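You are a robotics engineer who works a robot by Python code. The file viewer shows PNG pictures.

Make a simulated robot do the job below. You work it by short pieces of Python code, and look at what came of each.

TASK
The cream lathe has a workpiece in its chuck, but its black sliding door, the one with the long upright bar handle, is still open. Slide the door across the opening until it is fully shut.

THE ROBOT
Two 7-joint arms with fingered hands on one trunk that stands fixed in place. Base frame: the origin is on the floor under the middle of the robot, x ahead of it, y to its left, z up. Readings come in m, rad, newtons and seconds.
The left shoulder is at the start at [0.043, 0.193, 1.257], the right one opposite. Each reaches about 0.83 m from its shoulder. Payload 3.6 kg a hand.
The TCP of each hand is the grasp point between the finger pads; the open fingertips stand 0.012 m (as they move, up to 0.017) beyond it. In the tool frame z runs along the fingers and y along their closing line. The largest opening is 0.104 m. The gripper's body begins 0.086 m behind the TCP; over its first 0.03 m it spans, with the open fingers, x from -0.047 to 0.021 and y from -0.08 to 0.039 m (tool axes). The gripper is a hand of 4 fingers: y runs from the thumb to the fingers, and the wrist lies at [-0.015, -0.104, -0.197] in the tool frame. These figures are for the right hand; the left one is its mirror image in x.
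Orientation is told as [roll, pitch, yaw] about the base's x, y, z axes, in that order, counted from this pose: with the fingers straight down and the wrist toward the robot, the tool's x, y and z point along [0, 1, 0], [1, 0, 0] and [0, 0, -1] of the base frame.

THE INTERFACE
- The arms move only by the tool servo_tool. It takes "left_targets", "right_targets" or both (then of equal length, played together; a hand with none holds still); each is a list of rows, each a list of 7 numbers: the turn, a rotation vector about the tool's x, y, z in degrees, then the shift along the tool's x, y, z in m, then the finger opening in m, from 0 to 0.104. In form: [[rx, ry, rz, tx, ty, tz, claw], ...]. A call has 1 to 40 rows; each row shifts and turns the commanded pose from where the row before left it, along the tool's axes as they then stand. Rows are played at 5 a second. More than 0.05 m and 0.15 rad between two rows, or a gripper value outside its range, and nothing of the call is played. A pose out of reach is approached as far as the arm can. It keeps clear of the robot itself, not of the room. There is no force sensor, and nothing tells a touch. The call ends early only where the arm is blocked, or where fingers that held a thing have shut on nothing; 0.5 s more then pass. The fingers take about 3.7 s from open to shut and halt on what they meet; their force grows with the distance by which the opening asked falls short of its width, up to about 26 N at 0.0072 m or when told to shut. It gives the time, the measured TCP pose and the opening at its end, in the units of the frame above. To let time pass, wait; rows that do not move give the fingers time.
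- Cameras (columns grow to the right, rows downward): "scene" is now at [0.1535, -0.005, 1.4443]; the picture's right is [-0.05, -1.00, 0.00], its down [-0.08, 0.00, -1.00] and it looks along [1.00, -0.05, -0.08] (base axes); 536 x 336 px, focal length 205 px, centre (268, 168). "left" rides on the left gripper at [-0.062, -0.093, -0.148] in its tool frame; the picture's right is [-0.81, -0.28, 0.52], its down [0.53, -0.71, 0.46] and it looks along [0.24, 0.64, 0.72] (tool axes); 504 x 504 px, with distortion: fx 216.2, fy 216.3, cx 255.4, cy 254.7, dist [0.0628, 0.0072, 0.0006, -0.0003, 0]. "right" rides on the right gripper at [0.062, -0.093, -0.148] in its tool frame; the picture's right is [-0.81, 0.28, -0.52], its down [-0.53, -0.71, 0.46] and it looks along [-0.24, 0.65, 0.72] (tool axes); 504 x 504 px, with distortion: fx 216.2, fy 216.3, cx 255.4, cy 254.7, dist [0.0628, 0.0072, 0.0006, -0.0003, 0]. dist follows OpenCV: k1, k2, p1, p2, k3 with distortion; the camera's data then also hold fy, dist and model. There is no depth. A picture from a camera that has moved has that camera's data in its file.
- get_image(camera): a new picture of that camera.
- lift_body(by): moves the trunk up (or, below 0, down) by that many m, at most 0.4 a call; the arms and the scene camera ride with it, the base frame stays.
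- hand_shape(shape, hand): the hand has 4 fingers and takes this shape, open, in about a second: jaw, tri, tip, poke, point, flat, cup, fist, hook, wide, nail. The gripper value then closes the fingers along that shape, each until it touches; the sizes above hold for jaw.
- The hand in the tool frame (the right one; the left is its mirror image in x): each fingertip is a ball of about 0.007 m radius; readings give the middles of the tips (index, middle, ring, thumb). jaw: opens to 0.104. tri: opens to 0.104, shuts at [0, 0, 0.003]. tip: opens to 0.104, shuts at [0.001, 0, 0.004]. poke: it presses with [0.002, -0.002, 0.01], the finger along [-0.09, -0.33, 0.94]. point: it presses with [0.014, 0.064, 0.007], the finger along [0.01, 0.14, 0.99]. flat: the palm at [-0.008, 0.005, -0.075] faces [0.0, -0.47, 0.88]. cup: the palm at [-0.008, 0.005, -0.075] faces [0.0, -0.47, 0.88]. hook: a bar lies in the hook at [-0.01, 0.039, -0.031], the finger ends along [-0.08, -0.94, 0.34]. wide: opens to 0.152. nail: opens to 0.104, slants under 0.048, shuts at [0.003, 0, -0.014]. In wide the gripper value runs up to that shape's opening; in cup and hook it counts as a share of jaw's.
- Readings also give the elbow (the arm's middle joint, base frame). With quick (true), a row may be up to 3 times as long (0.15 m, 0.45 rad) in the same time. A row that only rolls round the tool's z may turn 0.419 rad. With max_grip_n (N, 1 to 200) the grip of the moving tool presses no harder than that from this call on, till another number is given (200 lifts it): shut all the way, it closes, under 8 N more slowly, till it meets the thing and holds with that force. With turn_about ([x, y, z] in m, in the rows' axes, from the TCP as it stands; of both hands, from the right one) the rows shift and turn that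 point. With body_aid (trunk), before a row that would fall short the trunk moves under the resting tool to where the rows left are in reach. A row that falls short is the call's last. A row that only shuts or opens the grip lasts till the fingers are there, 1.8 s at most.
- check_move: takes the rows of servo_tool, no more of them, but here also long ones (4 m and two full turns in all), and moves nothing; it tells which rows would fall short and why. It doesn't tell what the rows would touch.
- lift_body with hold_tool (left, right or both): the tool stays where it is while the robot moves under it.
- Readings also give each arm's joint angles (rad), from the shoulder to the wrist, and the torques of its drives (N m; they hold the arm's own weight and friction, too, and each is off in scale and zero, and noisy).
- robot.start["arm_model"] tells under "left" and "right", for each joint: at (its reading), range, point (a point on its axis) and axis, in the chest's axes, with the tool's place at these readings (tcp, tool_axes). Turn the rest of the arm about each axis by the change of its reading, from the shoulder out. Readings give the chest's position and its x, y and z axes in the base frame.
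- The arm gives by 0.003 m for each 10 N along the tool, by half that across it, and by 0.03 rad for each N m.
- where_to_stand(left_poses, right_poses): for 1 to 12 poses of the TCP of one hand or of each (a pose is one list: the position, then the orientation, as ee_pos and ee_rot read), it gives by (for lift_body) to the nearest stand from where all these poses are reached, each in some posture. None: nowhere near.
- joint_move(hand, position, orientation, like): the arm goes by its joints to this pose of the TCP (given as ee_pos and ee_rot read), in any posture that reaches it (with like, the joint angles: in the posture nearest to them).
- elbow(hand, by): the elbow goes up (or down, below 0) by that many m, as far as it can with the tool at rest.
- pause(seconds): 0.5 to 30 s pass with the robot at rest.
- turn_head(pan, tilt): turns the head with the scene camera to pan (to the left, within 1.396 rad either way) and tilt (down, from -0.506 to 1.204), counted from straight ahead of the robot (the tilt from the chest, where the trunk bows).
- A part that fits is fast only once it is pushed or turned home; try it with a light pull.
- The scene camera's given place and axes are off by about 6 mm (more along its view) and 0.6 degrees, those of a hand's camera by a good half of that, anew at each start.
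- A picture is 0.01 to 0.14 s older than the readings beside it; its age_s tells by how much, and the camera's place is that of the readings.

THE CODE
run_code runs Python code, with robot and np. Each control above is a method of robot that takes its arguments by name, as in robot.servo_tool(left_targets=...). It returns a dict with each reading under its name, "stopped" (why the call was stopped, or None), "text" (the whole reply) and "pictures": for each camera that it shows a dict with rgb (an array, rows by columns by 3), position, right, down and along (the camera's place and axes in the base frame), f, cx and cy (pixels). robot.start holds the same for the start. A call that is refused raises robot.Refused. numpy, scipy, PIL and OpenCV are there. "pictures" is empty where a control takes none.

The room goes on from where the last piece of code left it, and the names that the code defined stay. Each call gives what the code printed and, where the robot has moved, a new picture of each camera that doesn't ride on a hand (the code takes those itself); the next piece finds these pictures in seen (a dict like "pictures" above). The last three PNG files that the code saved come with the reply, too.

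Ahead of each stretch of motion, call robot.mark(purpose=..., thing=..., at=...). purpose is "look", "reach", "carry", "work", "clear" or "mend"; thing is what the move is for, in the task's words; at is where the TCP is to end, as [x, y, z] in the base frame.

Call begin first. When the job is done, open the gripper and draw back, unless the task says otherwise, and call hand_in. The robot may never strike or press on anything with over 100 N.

Request:
begin()

```text
The code runs in /workdir/runs/start0.
t: 0.0
left_ee_pos: [0.39, 0.1596, 1.4608]
left_ee_rot: [-0.001, -0.001, 0.0]
left_grip_width: 0.1036
left_shape: jaw
left_fingertips: [[-0.0062, 0.0581, 0.0034], [0.0107, 0.0591, 0.0039], [0.0285, 0.0594, 0.0008], [0.0002, -0.0596, 0.002]]
left_joint angles: [2.693, 0.674, -1.225, 1.557, 1.696, -2.011, 0.934]
left_joint torques: [10.73, -2.14, 2.25, -2.06, -0.64, 0.6, 0.03]
left_elbow: [0.2173, 0.3661, 1.4507]
right_ee_pos: [0.3864, -0.1635, 1.522]
right_ee_rot: [0.002, -0.002, -0.002]
right_grip_width: 0.1037
right_shape: jaw
right_fingertips: [[0.0059, 0.0575, 0.0033], [-0.0117, 0.0597, 0.0035], [-0.0279, 0.0596, 0.0002], [0.0003, -0.0594, 0.0022]]
right_joint angles: [2.951, 0.571, -1.506, 1.251, -1.318, 1.944, -2.4]
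right_joint torques: [7.97, -2.02, 2.35, -2.56, -0.62, -0.64, -0.02]
right_elbow: [0.1771, -0.3376, 1.5006]
trunk travel left (down, up): [-0.482, 0.054]
chest position: [0.0254, -0.0009, 1.2638]
chest axes: [[0.9482, 0.0, -0.3177], [0.0, 1.0, 0.0], [0.3177, 0.0, 0.9482]]
head pan, tilt: [-0.052, 0.082]
at 0 s; pictures: scene
```

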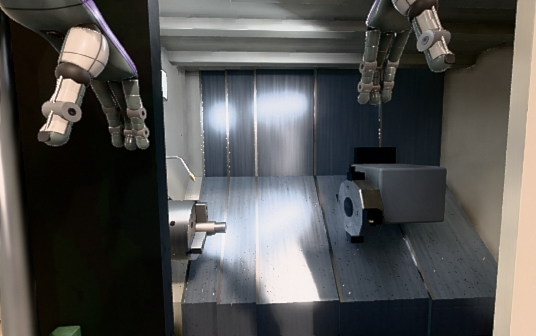

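```python
from PIL import Image
import cv2
def save(p,name,s=2):
    im=Image.fromarray(p['rgb']); im=im.resize((im.width*s,im.height*s),Image.LANCZOS); im.save(name)
print(robot.start.keys())
print(robot.start['arm_model'])
P={}
for c in ['scene','left','right']:
    r=robot.get_image(camera=c)
    p=r['pictures'][c]; P[c]=p
    print({k:v for k,v in p.items() if k!='rgb'})
    save(p,c+'0.png',2)
```

```text
dict_keys(['stopped', 'text', 't', 'left_ee_pos', 'left_ee_rot', 'left_grip_width', 'left_shape', 'left_fingertips', 'left_joint angles', 'left_joint torques', 'left_elbow', 'right_ee_pos', 'right_ee_rot', 'right_grip_width', 'right_shape', 'right_fingertips', 'right_joint angles', 'right_joint torques', 'right_elbow', 'trunk travel left (down, up)', 'chest position', 'chest axes', 'head pan, tilt', 'pictures', 'arm_model'])
{'left': {'at': [2.69234, 0.6737, -1.22522, 1.55666, 1.69646, -2.0101, 0.93427], 'range': [[-1.15192, 2.96706], [-0.40143, 2.56563], [-2.56563, 2.56563], [0.03491, 2.51327], [-2.86234, 2.86234], [-2.00713, 2.00713], [-3.00197, 3.00197]], 'point': [[0.02, 0.1246, 0.0], [0.02, 0.1926, 0.0], [0.0518, 0.251, 0.0659], [0.1244, 0.3658, 0.2394], [0.1301, 0.3173, 0.3228], [0.1212, 0.1751, 0.4571], [0.1666, 0.175, 0.4259]], 'axis': [[0.0, -1.0, 0.0], [-0.9008, 0.0, 0.4343], [-0.3394, -0.6238, -0.704], [0.9393, -0.2647, -0.2182], [0.0454, 0.7265, -0.6857], [-0.4552, -0.5959, -0.6616], [-0.8241, 0.0007, 0.5664]], 'slides': [False, False, False, False, False, False, False], 'tcp': [0.2829, 0.1598, 0.3032], 'tool_axes': [[-0.0005, 1.0, -0.002], [0.9483, 0.0011, 0.3173], [0.3173, -0.0018, -0.9483]]}, 'right': {'at': [2.95083, 0.5716, -1.50692, 1.25192, -1.31772, 1.94447, -2.40018], 'range': [[-1.15192, 2.96706], [-0.40143, 2.56563], [-2.56563, 2.56563], [0.03491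, 2.51327], [-2.86234, 2.86234], [-2.00713, 2.00713], [-3.00197, 3.00197]], 'point': [[0.02, -0.1246, 0.0], [0.02, -0.1926, 0.0], [0.0349, -0.2432, 0.0773], [0.0709, -0.3369, 0.2734], [0.0831, -0.3017, 0.3627], [0.1003, -0.1788, 0.5142], [0.1456, -0.1788, 0.4831]], 'axis': [[0.0, -1.0, 0.0], [0.9818, 0.0, -0.1897], [0.1595, -0.541, 0.8258], [-0.9864, -0.0536, 0.1554], [0.0878, 0.6275, 0.7737], [-0.3816, 0.7386, -0.5558], [0.8246, 0.0003, -0.5657]], 'slides': [False, False, False, False, False, False, False], 'tcp': [0.262, -0.1637, 0.3604], 'tool_axes': [[0.0006, 1.0, 0.0015], [0.9481, -0.0011, 0.3181], [0.3181, 0.0012, -0.9481]]}}
{'position': array([ 0.1535, -0.005 ,  1.4443]), 'right': array([-0.0516, -0.9987,  0.    ]), 'down': array([-0.0825,  0.0043, -0.9966]), 'along': array([ 0.9953, -0.0514, -0.0826]), 'f': 205.0, 'cx': 268.0, 'cy': 168.0, 'age_s': 0.026}
{'position': array([0.2952, 0.0982, 1.6091]), 'right': array([-0.2749, -0.8115, -0.5157]), 'down': array([-0.7145,  0.5313, -0.4552]), 'along': array([ 0.6434,  0.2434, -0.7258]), 'f': 216.2, 'cx': 255.4, 'cy': 254.7, 'fy': 216.3, 'dist': array([ 0.0628,  0.0072,  0.0006, -0.0003,  0.    ]), 'model': 'radial', 'age_s': 0.032}
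{'position': array([ 0.2933, -0.1019,  1.6701]), 'right': array([ 0.2742, -0.8111,  0.5166]), 'down': array([-0.7132, -0.5319, -0.4566]), 'along': array([ 0.6452, -0.2432, -0.7243]), 'f': 216.2, 'cx': 255.4, 'cy': 254.7, 'fy': 216.3, 'dist': array([ 0.0628,  0.0072,  0.0006, -0.0003,  0.    ]), 'model': 'radial', 'age_s': 0.021}
at 0 s; pictures: scene0.png, left0.png, right0.png
```

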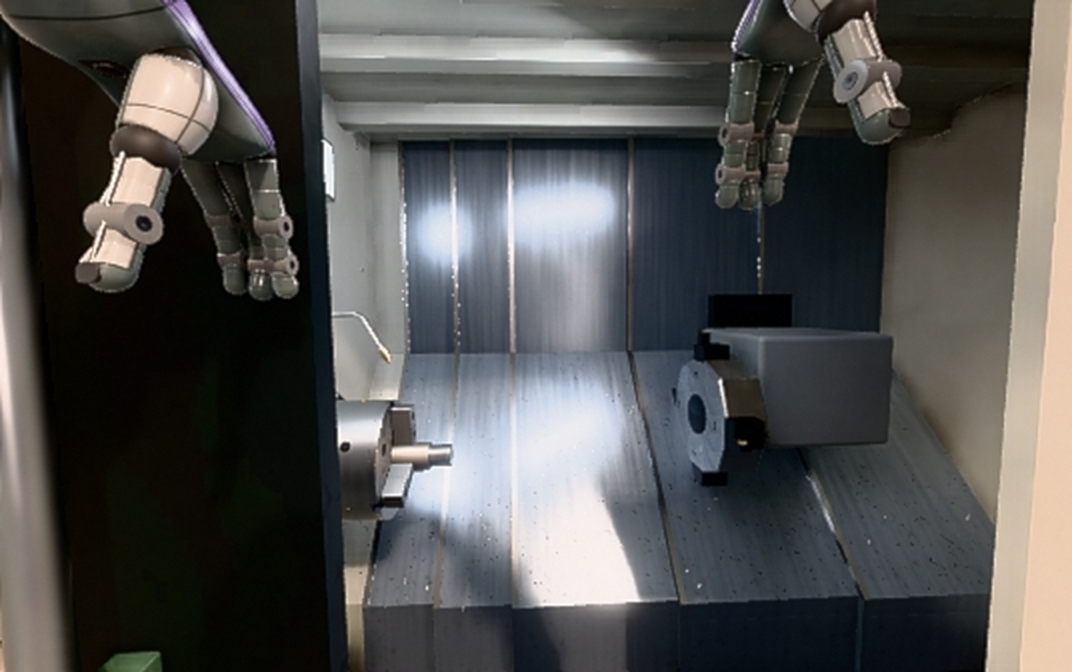

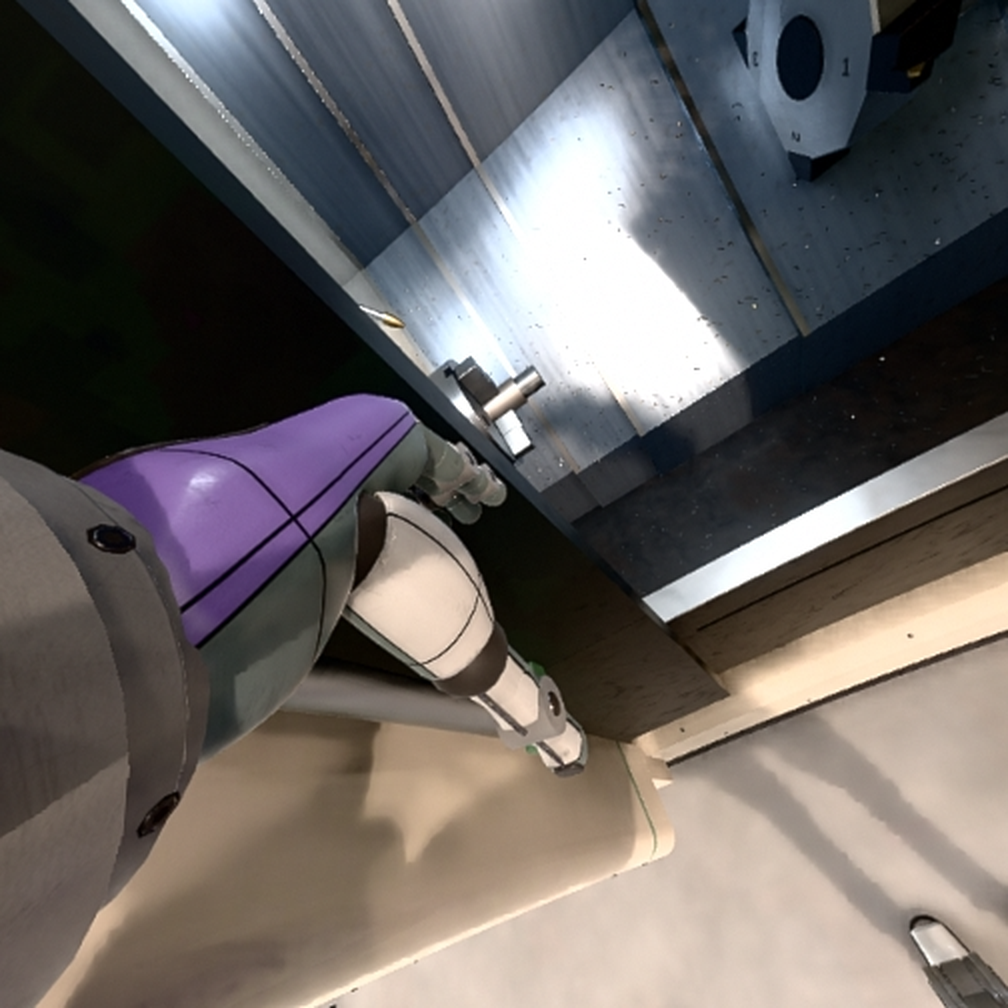

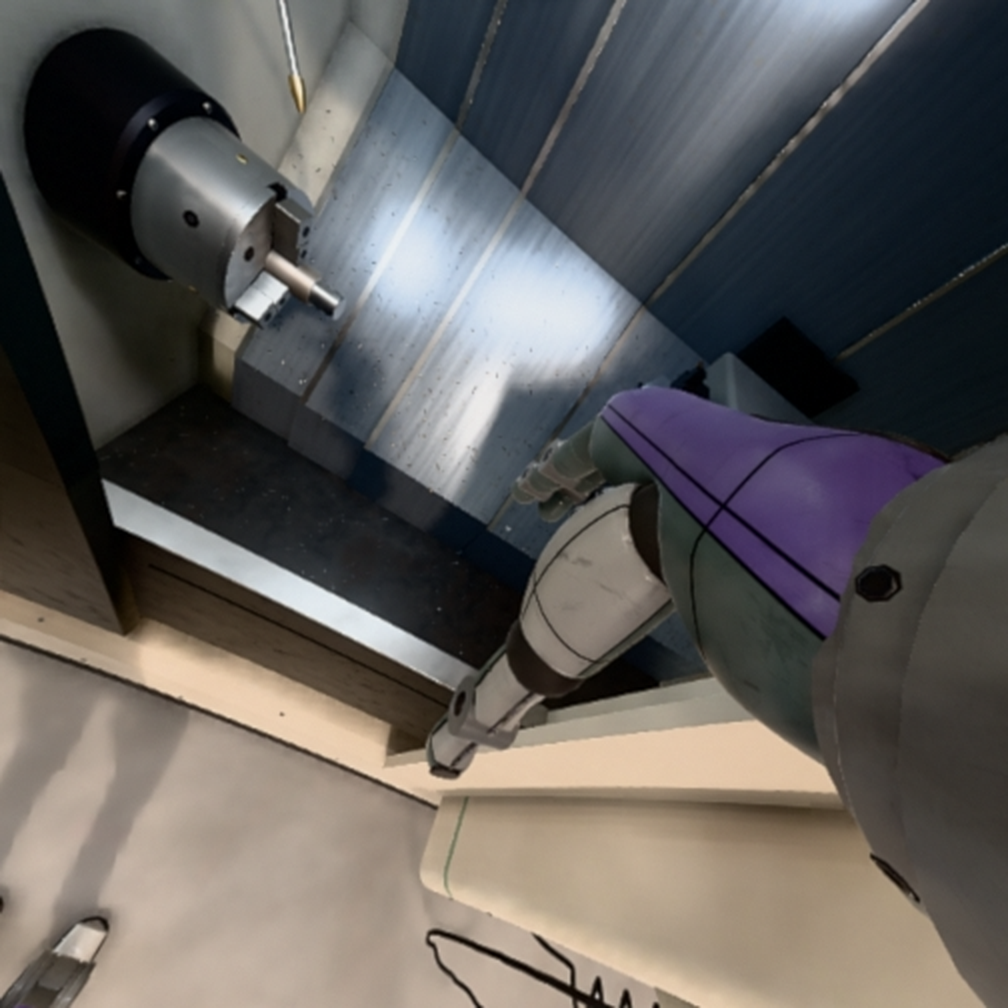

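```python
robot.mark(purpose="look", thing="the door's bar handle", at=[0.39,0.16,1.46])
r=robot.turn_head(pan=0.6, tilt=0.35)
print(r['text'])
p=robot.get_image(camera='scene')['pictures']['scene']; P['s1']=p
print({k:v for k,v in p.items() if k!='rgb'})
save(p,'s1.png',3)
def gam(p,name,s=3,g=0.5):
    im=(255*(p['rgb']/255.)**g).astype(np.uint8)
    im=Image.fromarray(im); im=im.resize((im.width*s,im.height*s),Image.LANCZOS); im.save(name)
gam(p,'s1g.png')
```

```text
t: 1.4
left_ee_pos: [0.39, 0.1596, 1.4608]
left_ee_rot: [-0.001, -0.001, 0.0]
left_grip_width: 0.1036
left_shape: jaw
left_fingertips: [[-0.0062, 0.0581, 0.0034], [0.0107, 0.0591, 0.0039], [0.0285, 0.0594, 0.0008], [0.0002, -0.0596, 0.002]]
left_joint angles: [2.693, 0.674, -1.225, 1.557, 1.696, -2.011, 0.934]
left_joint torques: [10.76, -2.3, 2.26, -1.99, -0.65, 0.6, 0.03]
left_elbow: [0.2173, 0.3661, 1.4507]
right_ee_pos: [0.3864, -0.1635, 1.522]
right_ee_rot: [0.002, -0.002, -0.002]
right_grip_width: 0.1037
right_shape: jaw
right_fingertips: [[0.0059, 0.0575, 0.0033], [-0.0117, 0.0597, 0.0035], [-0.0279, 0.0596, 0.0002], [0.0003, -0.0594, 0.0022]]
right_joint angles: [2.951, 0.571, -1.506, 1.251, -1.318, 1.944, -2.4]
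right_joint torques: [8.44, -2.22, 2.65, -2.55, -0.63, -0.66, 0.0]
right_elbow: [0.1771, -0.3376, 1.5006]
trunk travel left (down, up): [-0.482, 0.054]
chest position: [0.0254, -0.0009, 1.2638]
chest axes: [[0.9482, 0.0, -0.3177], [0.0, 1.0, 0.0], [0.3177, 0.0, 0.9482]]
head pan, tilt: [0.6, 0.351]
{'position': array([0.1374, 0.0557, 1.4178]), 'right': array([ 0.5646, -0.8254,  0.    ]), 'down': array([-0.2842, -0.1944, -0.9389]), 'along': array([ 0.7749,  0.5301, -0.3443]), 'f': 205.0, 'cx': 268.0, 'cy': 168.0, 'age_s': 0.019}
at 1 s; pictures: scene, s1.png, s1g.png
```

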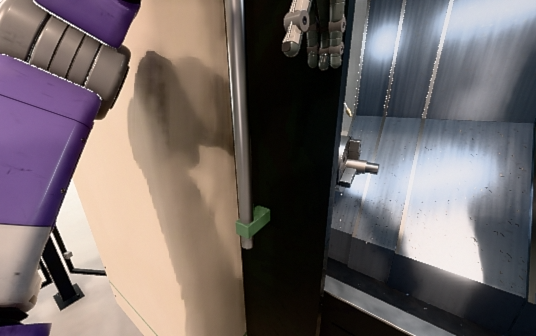

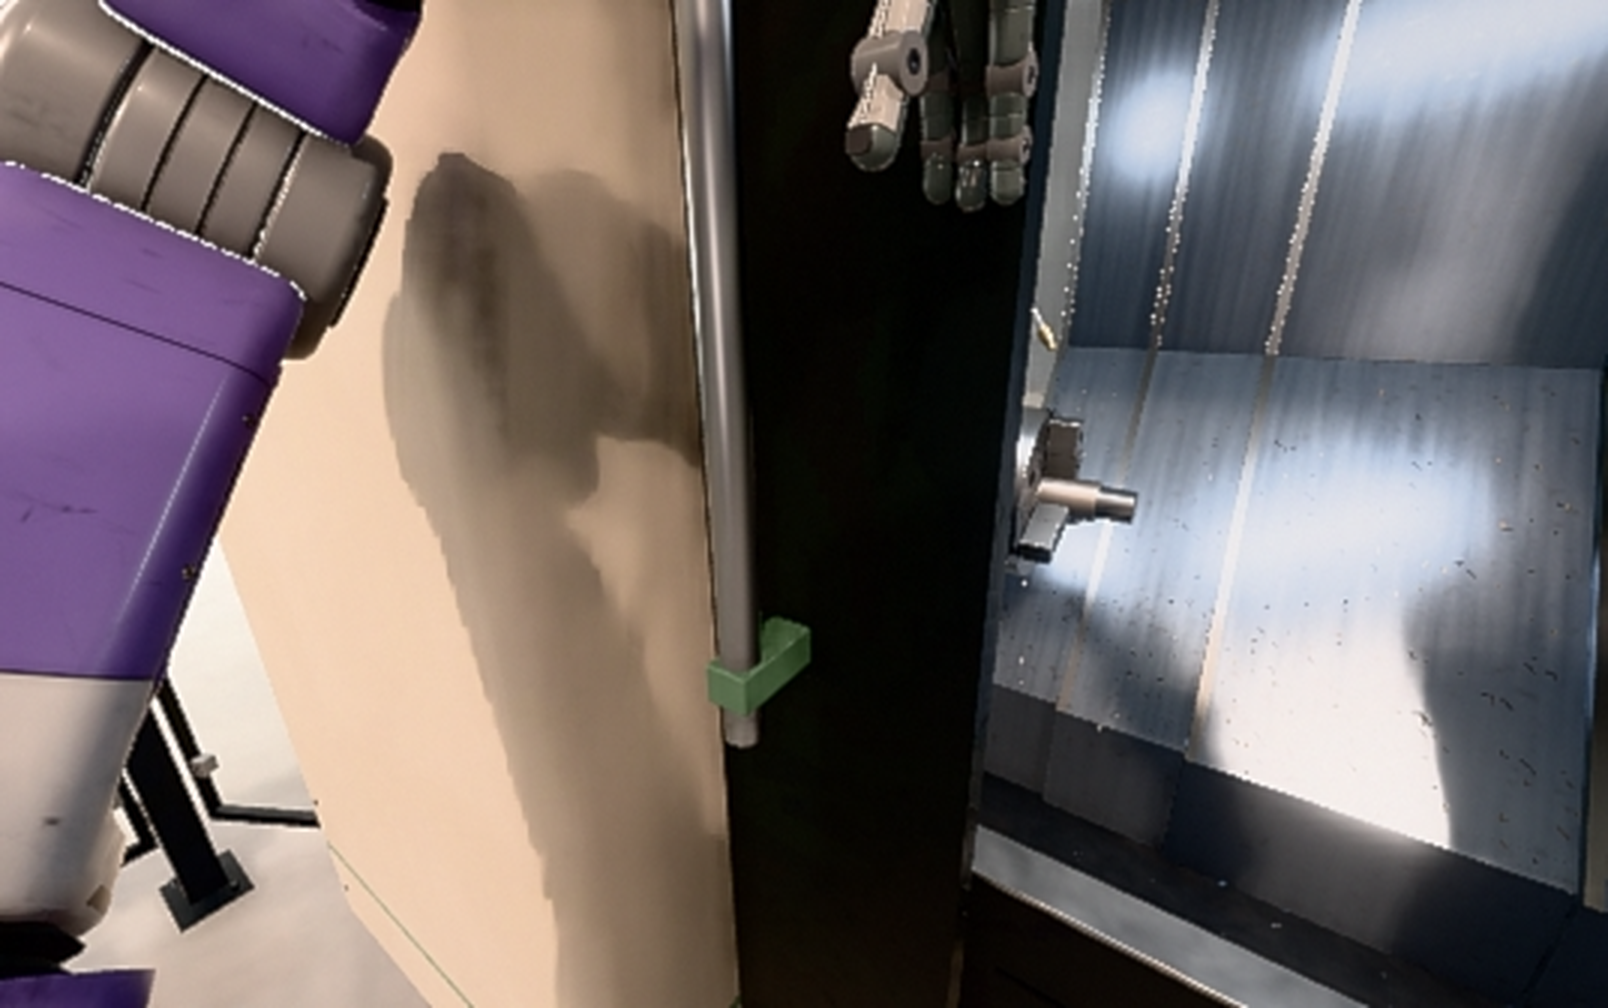

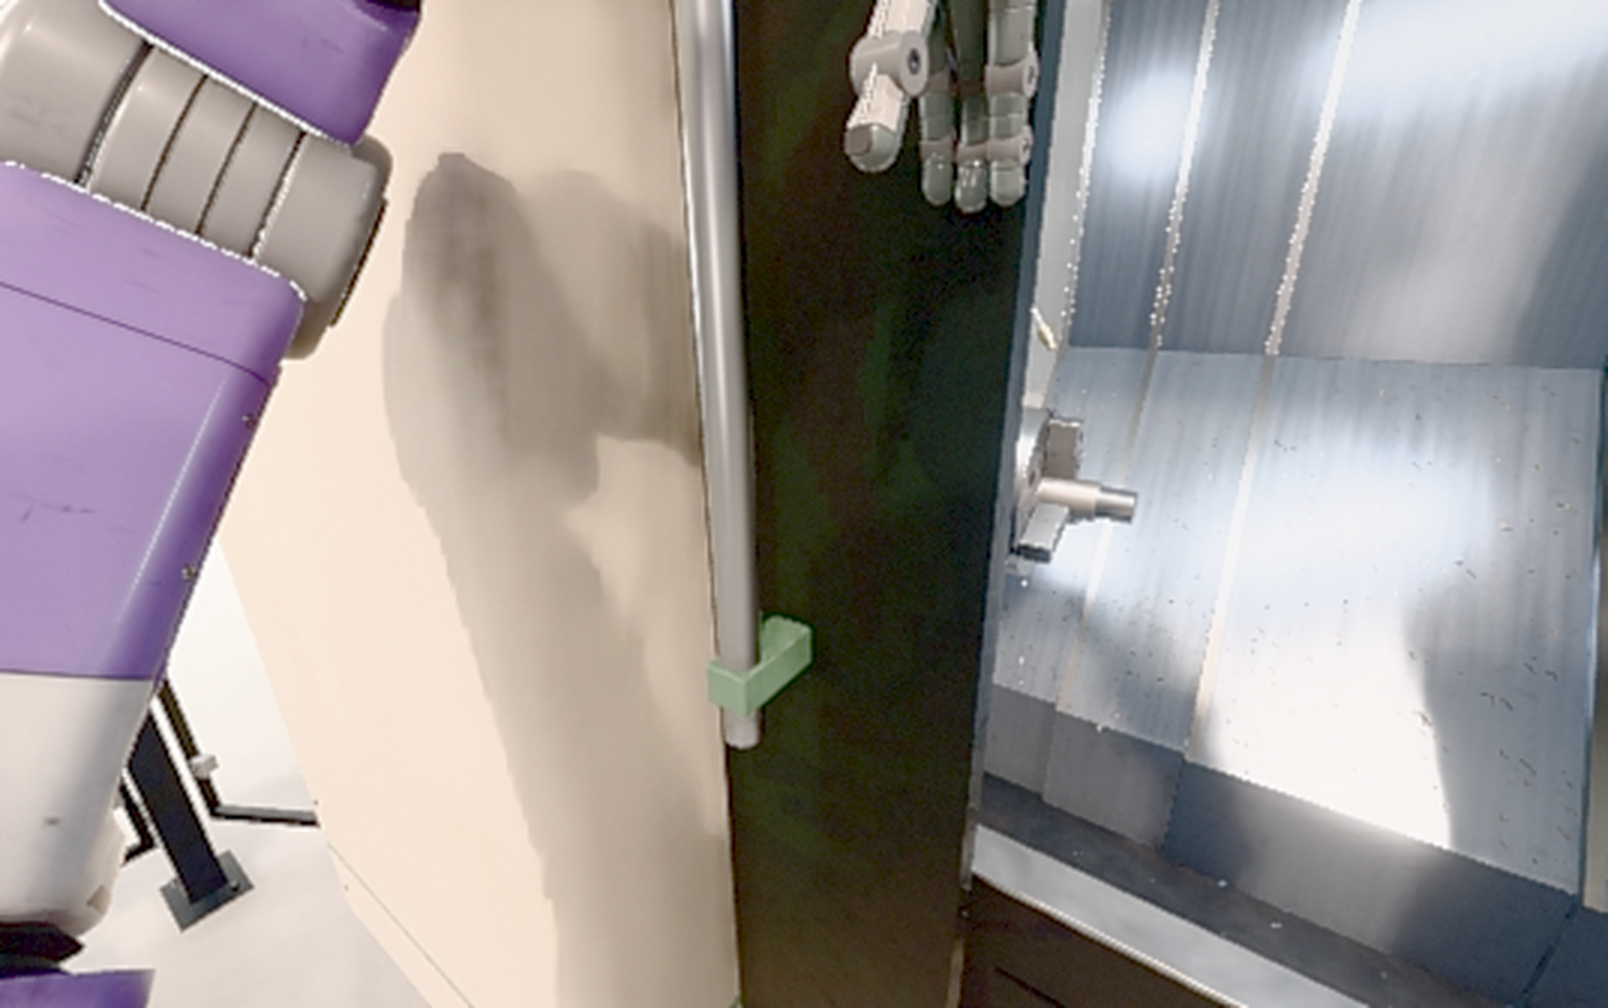

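```python
def ray(p,u,v):
    if 'dist' in p:
        K=np.array([[p['f'],0,p['cx']],[0,p['fy'],p['cy']],[0,0,1]])
        x,y=cv2.undistortPointsIter(np.array([[[u,v]]],float),K,np.array(p['dist']),None,None,(3,100,1e-9))[0,0]
    else:
        x=(u-p['cx'])/p['f']; y=(v-p['cy'])/p['f']
    d=np.array(p['right'])*x+np.array(p['down'])*y+np.array(p['along'])
    return np.array(p['position']),d/np.linalg.norm(d)
def proj(p,X):
    X=np.atleast_2d(X)-np.array(p['position'])
    c=np.stack([X@p['right'],X@p['down'],X@p['along']],1)
    if 'dist' in p:
        K=np.array([[p['f'],0,p['cx']],[0,p['fy'],p['cy']],[0,0,1]])
        return cv2.projectPoints(c,np.zeros(3),np.zeros(3),K,np.array(p['dist']))[0][:,0]
    return np.stack([p['cx']+p['f']*c[:,0]/c[:,2],p['cy']+p['f']*c[:,1]/c[:,2]],1)
def tri(obs):
    A=np.zeros((3,3));b=np.zeros(3);R=[]
    for p,u,v in obs:
        o,d=ray(p,u,v);M=np.eye(3)-np.outer(d,d);A+=M;b+=M@o;R.append((o,d))
    X=np.linalg.solve(A,b)
    return X,[float(np.linalg.norm(np.cross(X-o,d))) for o,d in R]
def crop(p,box,name,s=6,g=0.6,step=10):
    x0,y0,x1,y1=box
    im=(255*(p['rgb']/255.)**g).astype(np.uint8)[y0:y1,x0:x1]
    im=cv2.resize(im,None,fx=s,fy=s,interpolation=cv2.INTER_CUBIC)
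    for x in range((x0//step+1)*step,x1,step):
        X=int((x-x0+0.5)*s); cv2.line(im,(X,0),(X,8),(255,0,0),1); cv2.putText(im,str(x),(X-12,20),0,0.35,(255,0,0),1)
        for y in range((y0//step+1)*step,y1,step):
            cv2.circle(im,(X,int((y-y0+0.5)*s)),1,(255,0,0),-1)
    for y in range((y0//step+1)*step,y1,step):
        Y=int((y-y0+0.5)*s); cv2.line(im,(0,Y),(8,Y),(255,0,0),1); cv2.putText(im,str(y),(10,Y+4),0,0.35,(255,0,0),1)
    Image.fromarray(im).save(name)
crop(P['left'],(130,270,400,450),'a.png',5)
crop(P['right'],(0,200,260,420),'b.png',5)
crop(P['s1'],(210,180,350,336),'c.png',7)
```

```text
at 1 s; pictures: a.png, b.png, c.png
```

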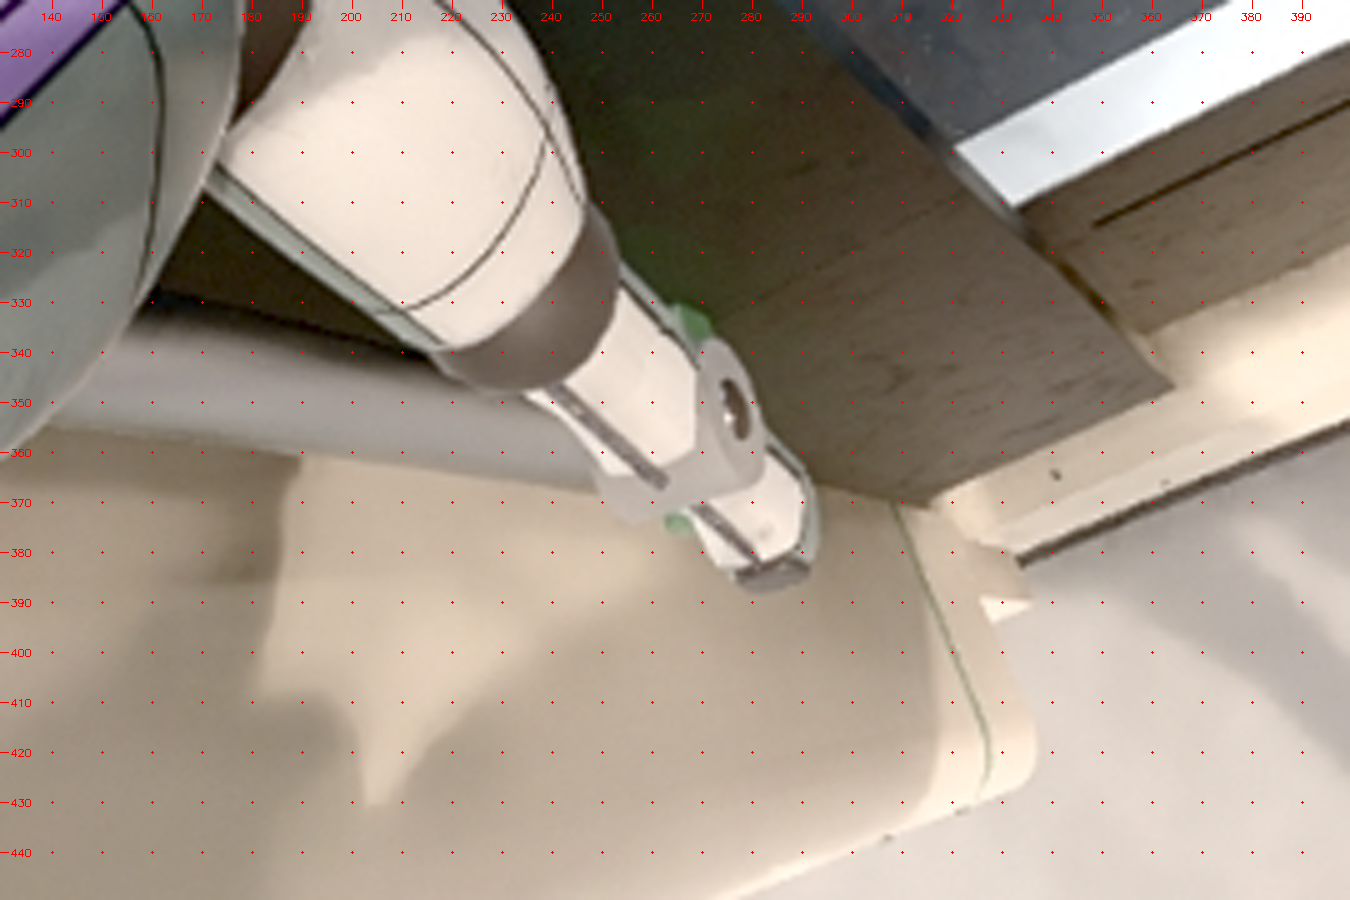

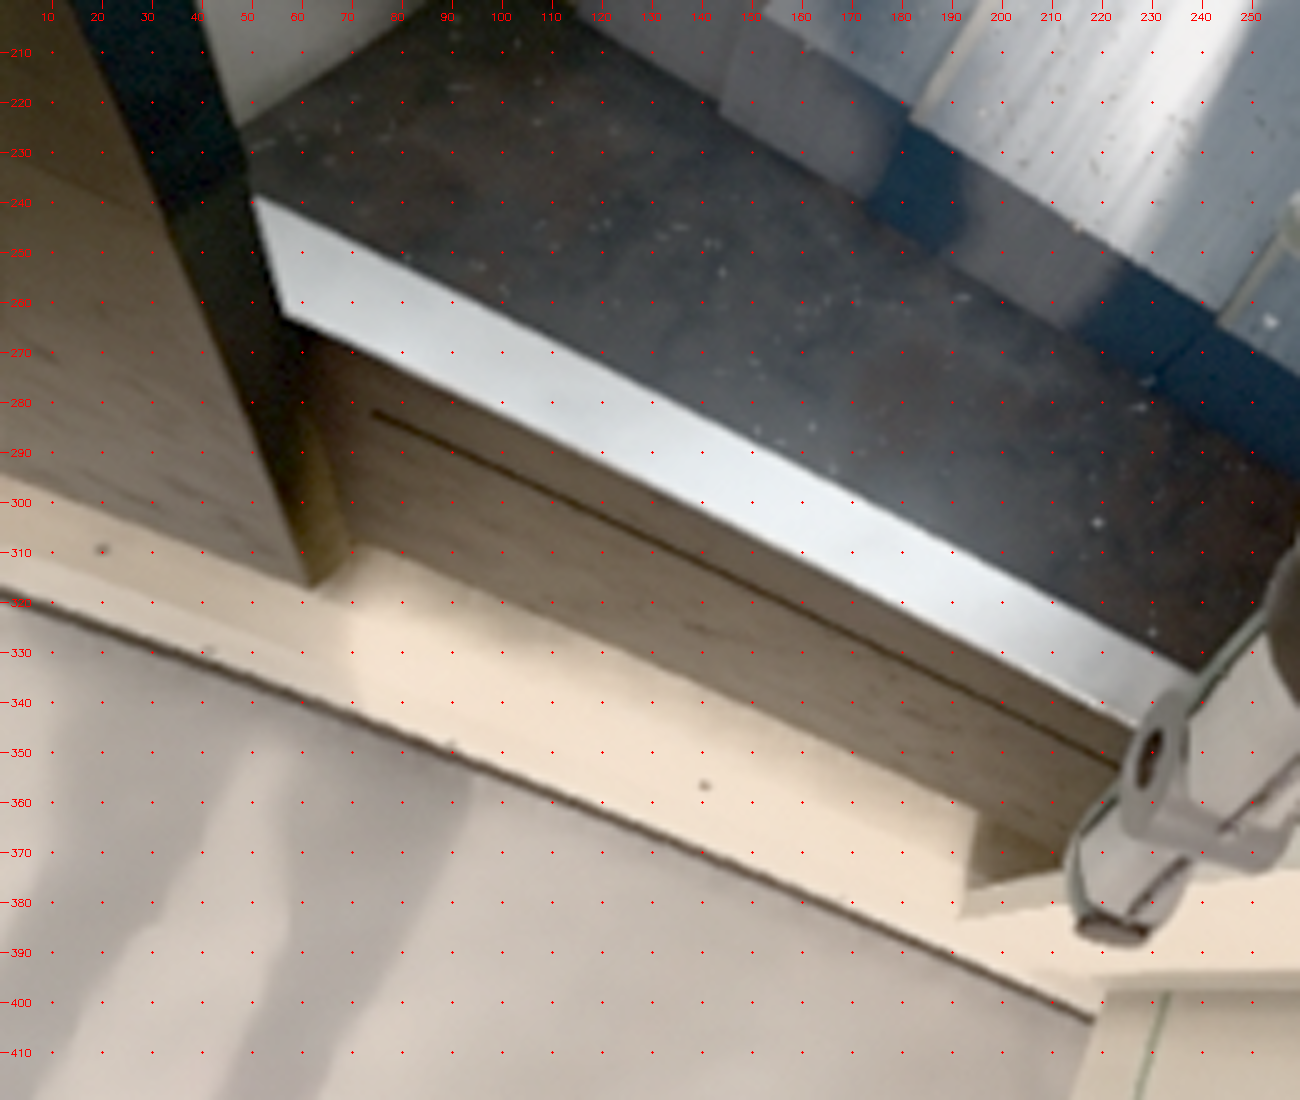

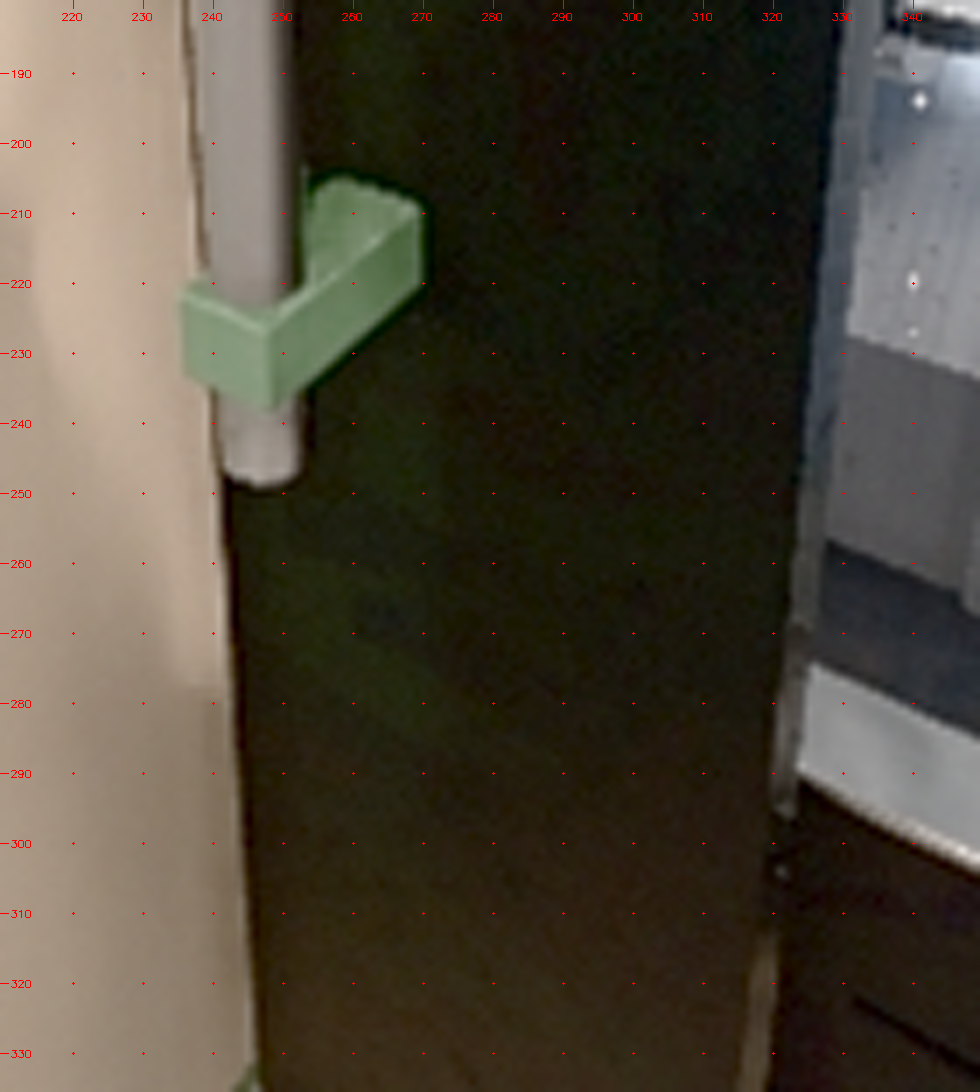

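```python
L,Rr,S0,S1=P['left'],P['right'],P['scene'],P['s1']
print('door bottom front corner',tri([(L,364,346.5),(Rr,62,317.5)]))
print('slot start',tri([(L,348.5,314.5),(Rr,74,282),(S1,331.5,322.5)]))
print('screw1',tri([(L,340.8,364.5),(Rr,20,309.5)]))
print('screw2',tri([(L,454.7,317.5),(Rr,140.5,356.7)]))
print('workpiece tip',tri([(L,269,188),(Rr,169,154),(S1,378,168.5),(S0,226,227)]))
def az(p,u,v):
    o,d=ray(p,u,v); return o[:2],np.degrees(np.arctan2(d[1],d[0])), np.degrees(np.arcsin(d[2]))
print('bar L')
for uv in [(150,355.5),(180,359.5),(210,363.5),(240,367),(165,327),(190,333.5),(210,339)]: print(uv,az(L,*uv))
print('bar S1')
for uv in [(238,185),(252.5,185),(241.5,246),(252.5,246),(227,10),(244,10)]: print(uv,az(S1,*uv))
crop(S0,(0,0,180,336),'a.png',4)
crop(S1,(200,0,370,200),'b.png',6)
crop(Rr,(180,320,504,504),'c.png',5)
```

```text
door bottom front corner (array([0.48548947, 0.15759172, 0.55132674]), [0.0036799983373009175, 0.003679998337300757])
slot start (array([0.52306164, 0.12675762, 0.86826074]), [0.0033640588463939125, 0.00293364978821278, 0.004282702396005729])
screw1 (array([0.46585393, 0.28035909, 0.52603704]), [0.0029246296276673315, 0.0029246296276672352])
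screw2 (array([ 0.46588743, -0.16719733,  0.52634865]), [0.0023169010608774148, 0.002316901060877553])
workpiece tip (array([0.89468498, 0.11634266, 1.1699727 ]), [0.0029583490938207987, 0.001650606401833739, 0.003984743612888337, 0.0064897176910862124])
bar L
(150, 355.5) (array([0.2952, 0.0982]), np.float64(62.590053963622985), np.float64(-35.10972391165307))
(180, 359.5) (array([0.2952, 0.0982]), np.float64(62.66363064796547), np.float64(-41.39492822494351))
(210, 363.5) (array([0.2952, 0.0982]), np.float64(62.67619492434996), np.float64(-48.11209688243196))
(240, 367) (array([0.2952, 0.0982]), np.float64(62.42281023115125), np.float64(-55.051917810388055))
(165, 327) (array([0.2952, 0.0982]), np.float64(55.19595753622118), np.float64(-35.96548042644372))
(190, 333.5) (array([0.2952, 0.0982]), np.float64(55.2536571838498), np.float64(-41.7962257161906))
(210, 339) (array([0.2952, 0.0982]), np.float64(55.363153145261194), np.float64(-46.68375789419001))
bar S1
(238, 185) (array([0.1374, 0.0557]), np.float64(43.50853097931443), np.float64(-24.601589239507287))
(252.5, 185) (array([0.1374, 0.0557]), np.float64(39.123794889779866), np.float64(-24.804407219714303))
(241.5, 246) (array([0.1374, 0.0557]), np.float64(43.4672129878971), np.float64(-40.61245621270158))
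(252.5, 246) (array([0.1374, 0.0557]), np.float64(39.7230092499427), np.float64(-40.84713291267112))
(227, 10) (array([0.1374, 0.0557]), np.float64(43.80476184737741), np.float64(17.262224825590614))
(244, 10) (array([0.1374, 0.0557]), np.float64(39.92781841370101), np.float64(17.40731280863832))
at 1 s; pictures: a.png, b.png, c.png
```

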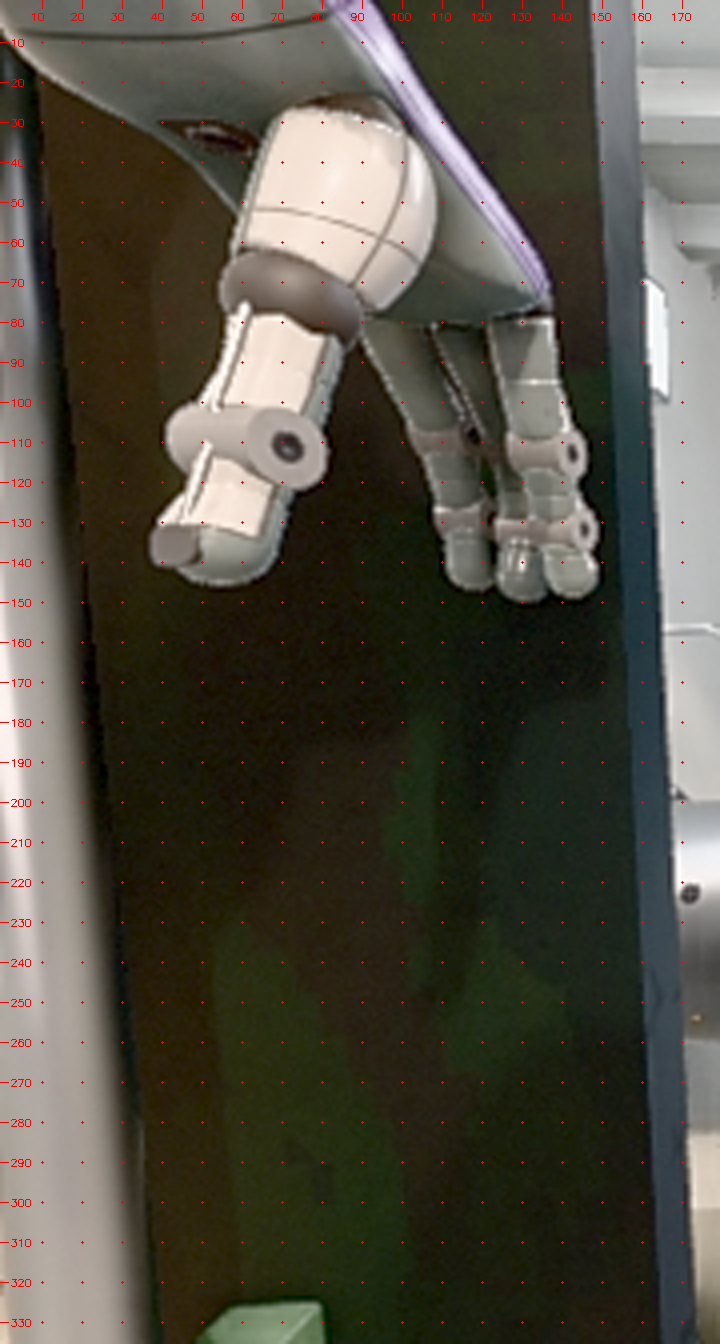

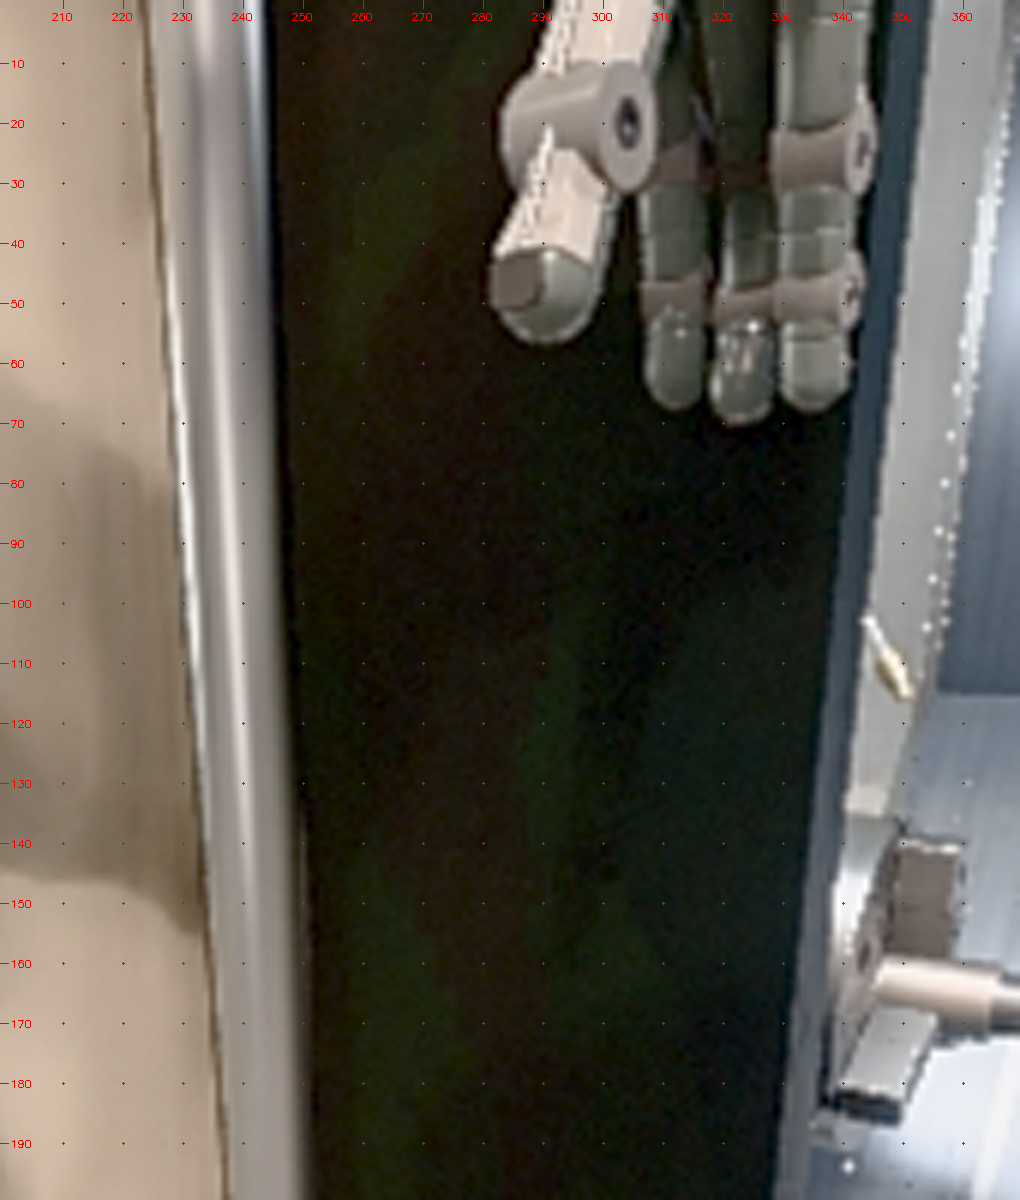

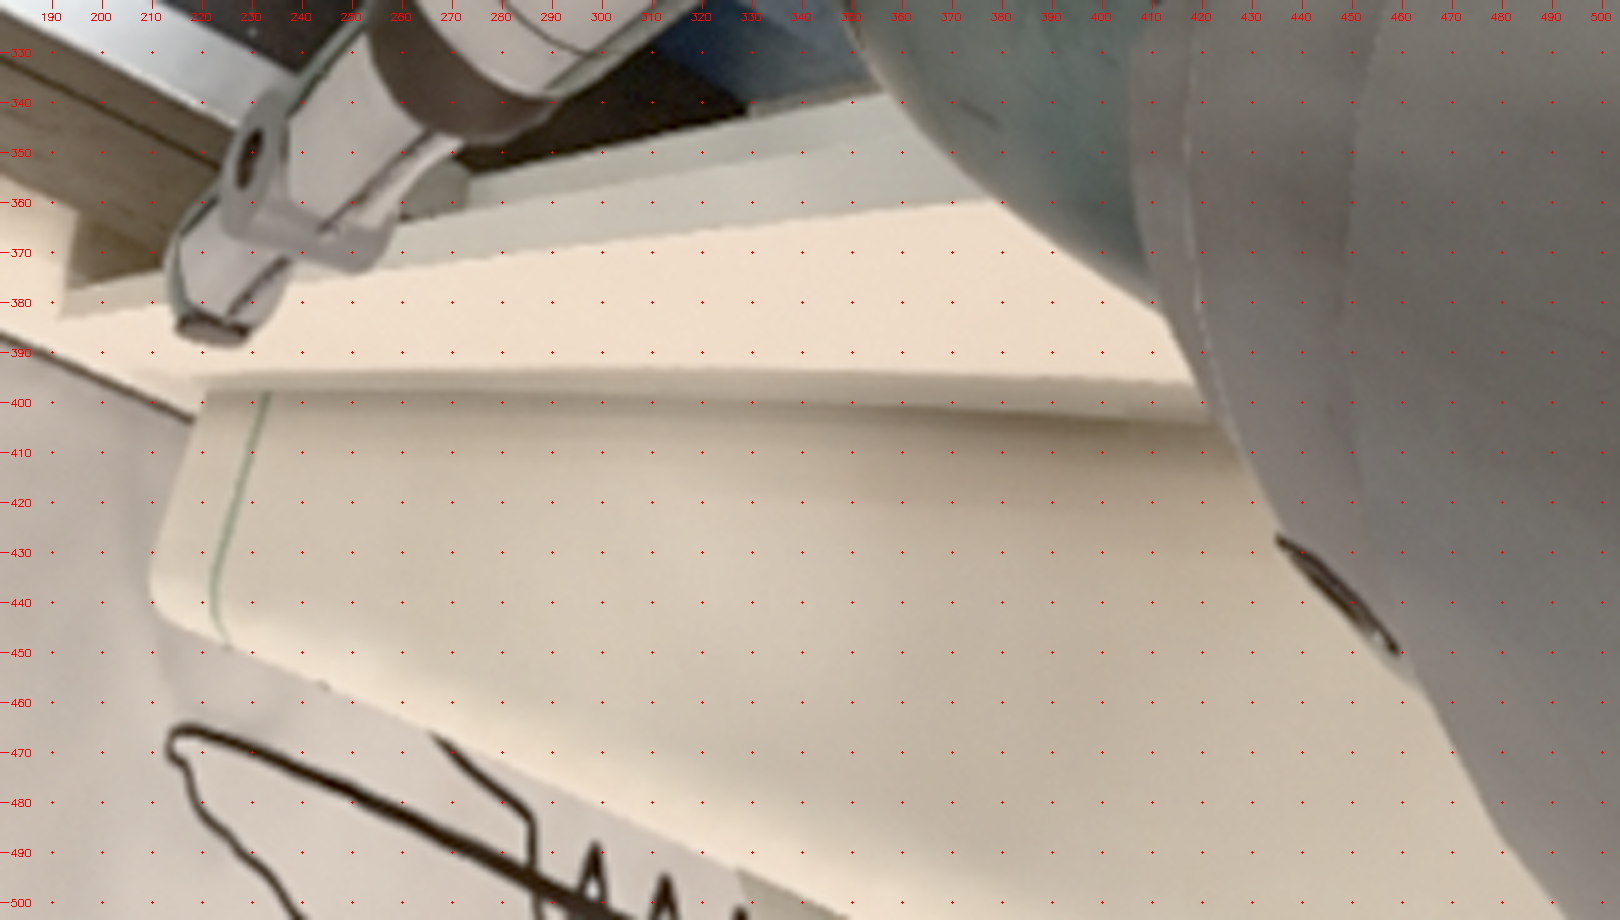

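```python
robot.mark(purpose="look", thing="the far side of the door opening", at=[0.39,0.16,1.46])
r=robot.turn_head(pan=-0.6, tilt=0.45)
p=robot.get_image(camera='scene')['pictures']['scene']; P['s2']=p; S2=p
print({k:v for k,v in p.items() if k!='rgb'})
crop(S2,(0,0,536,336),'a.png',3,0.8,20)
```

```text
{'position': array([ 0.1362, -0.0549,  1.4081]), 'right': array([-0.5649, -0.8252,  0.    ]), 'down': array([-0.3593,  0.246 , -0.9002]), 'along': array([ 0.7428, -0.5085, -0.4355]), 'f': 205.0, 'cx': 268.0, 'cy': 168.0, 'age_s': 0.047}
at 3 s; pictures: scene, a.png
```

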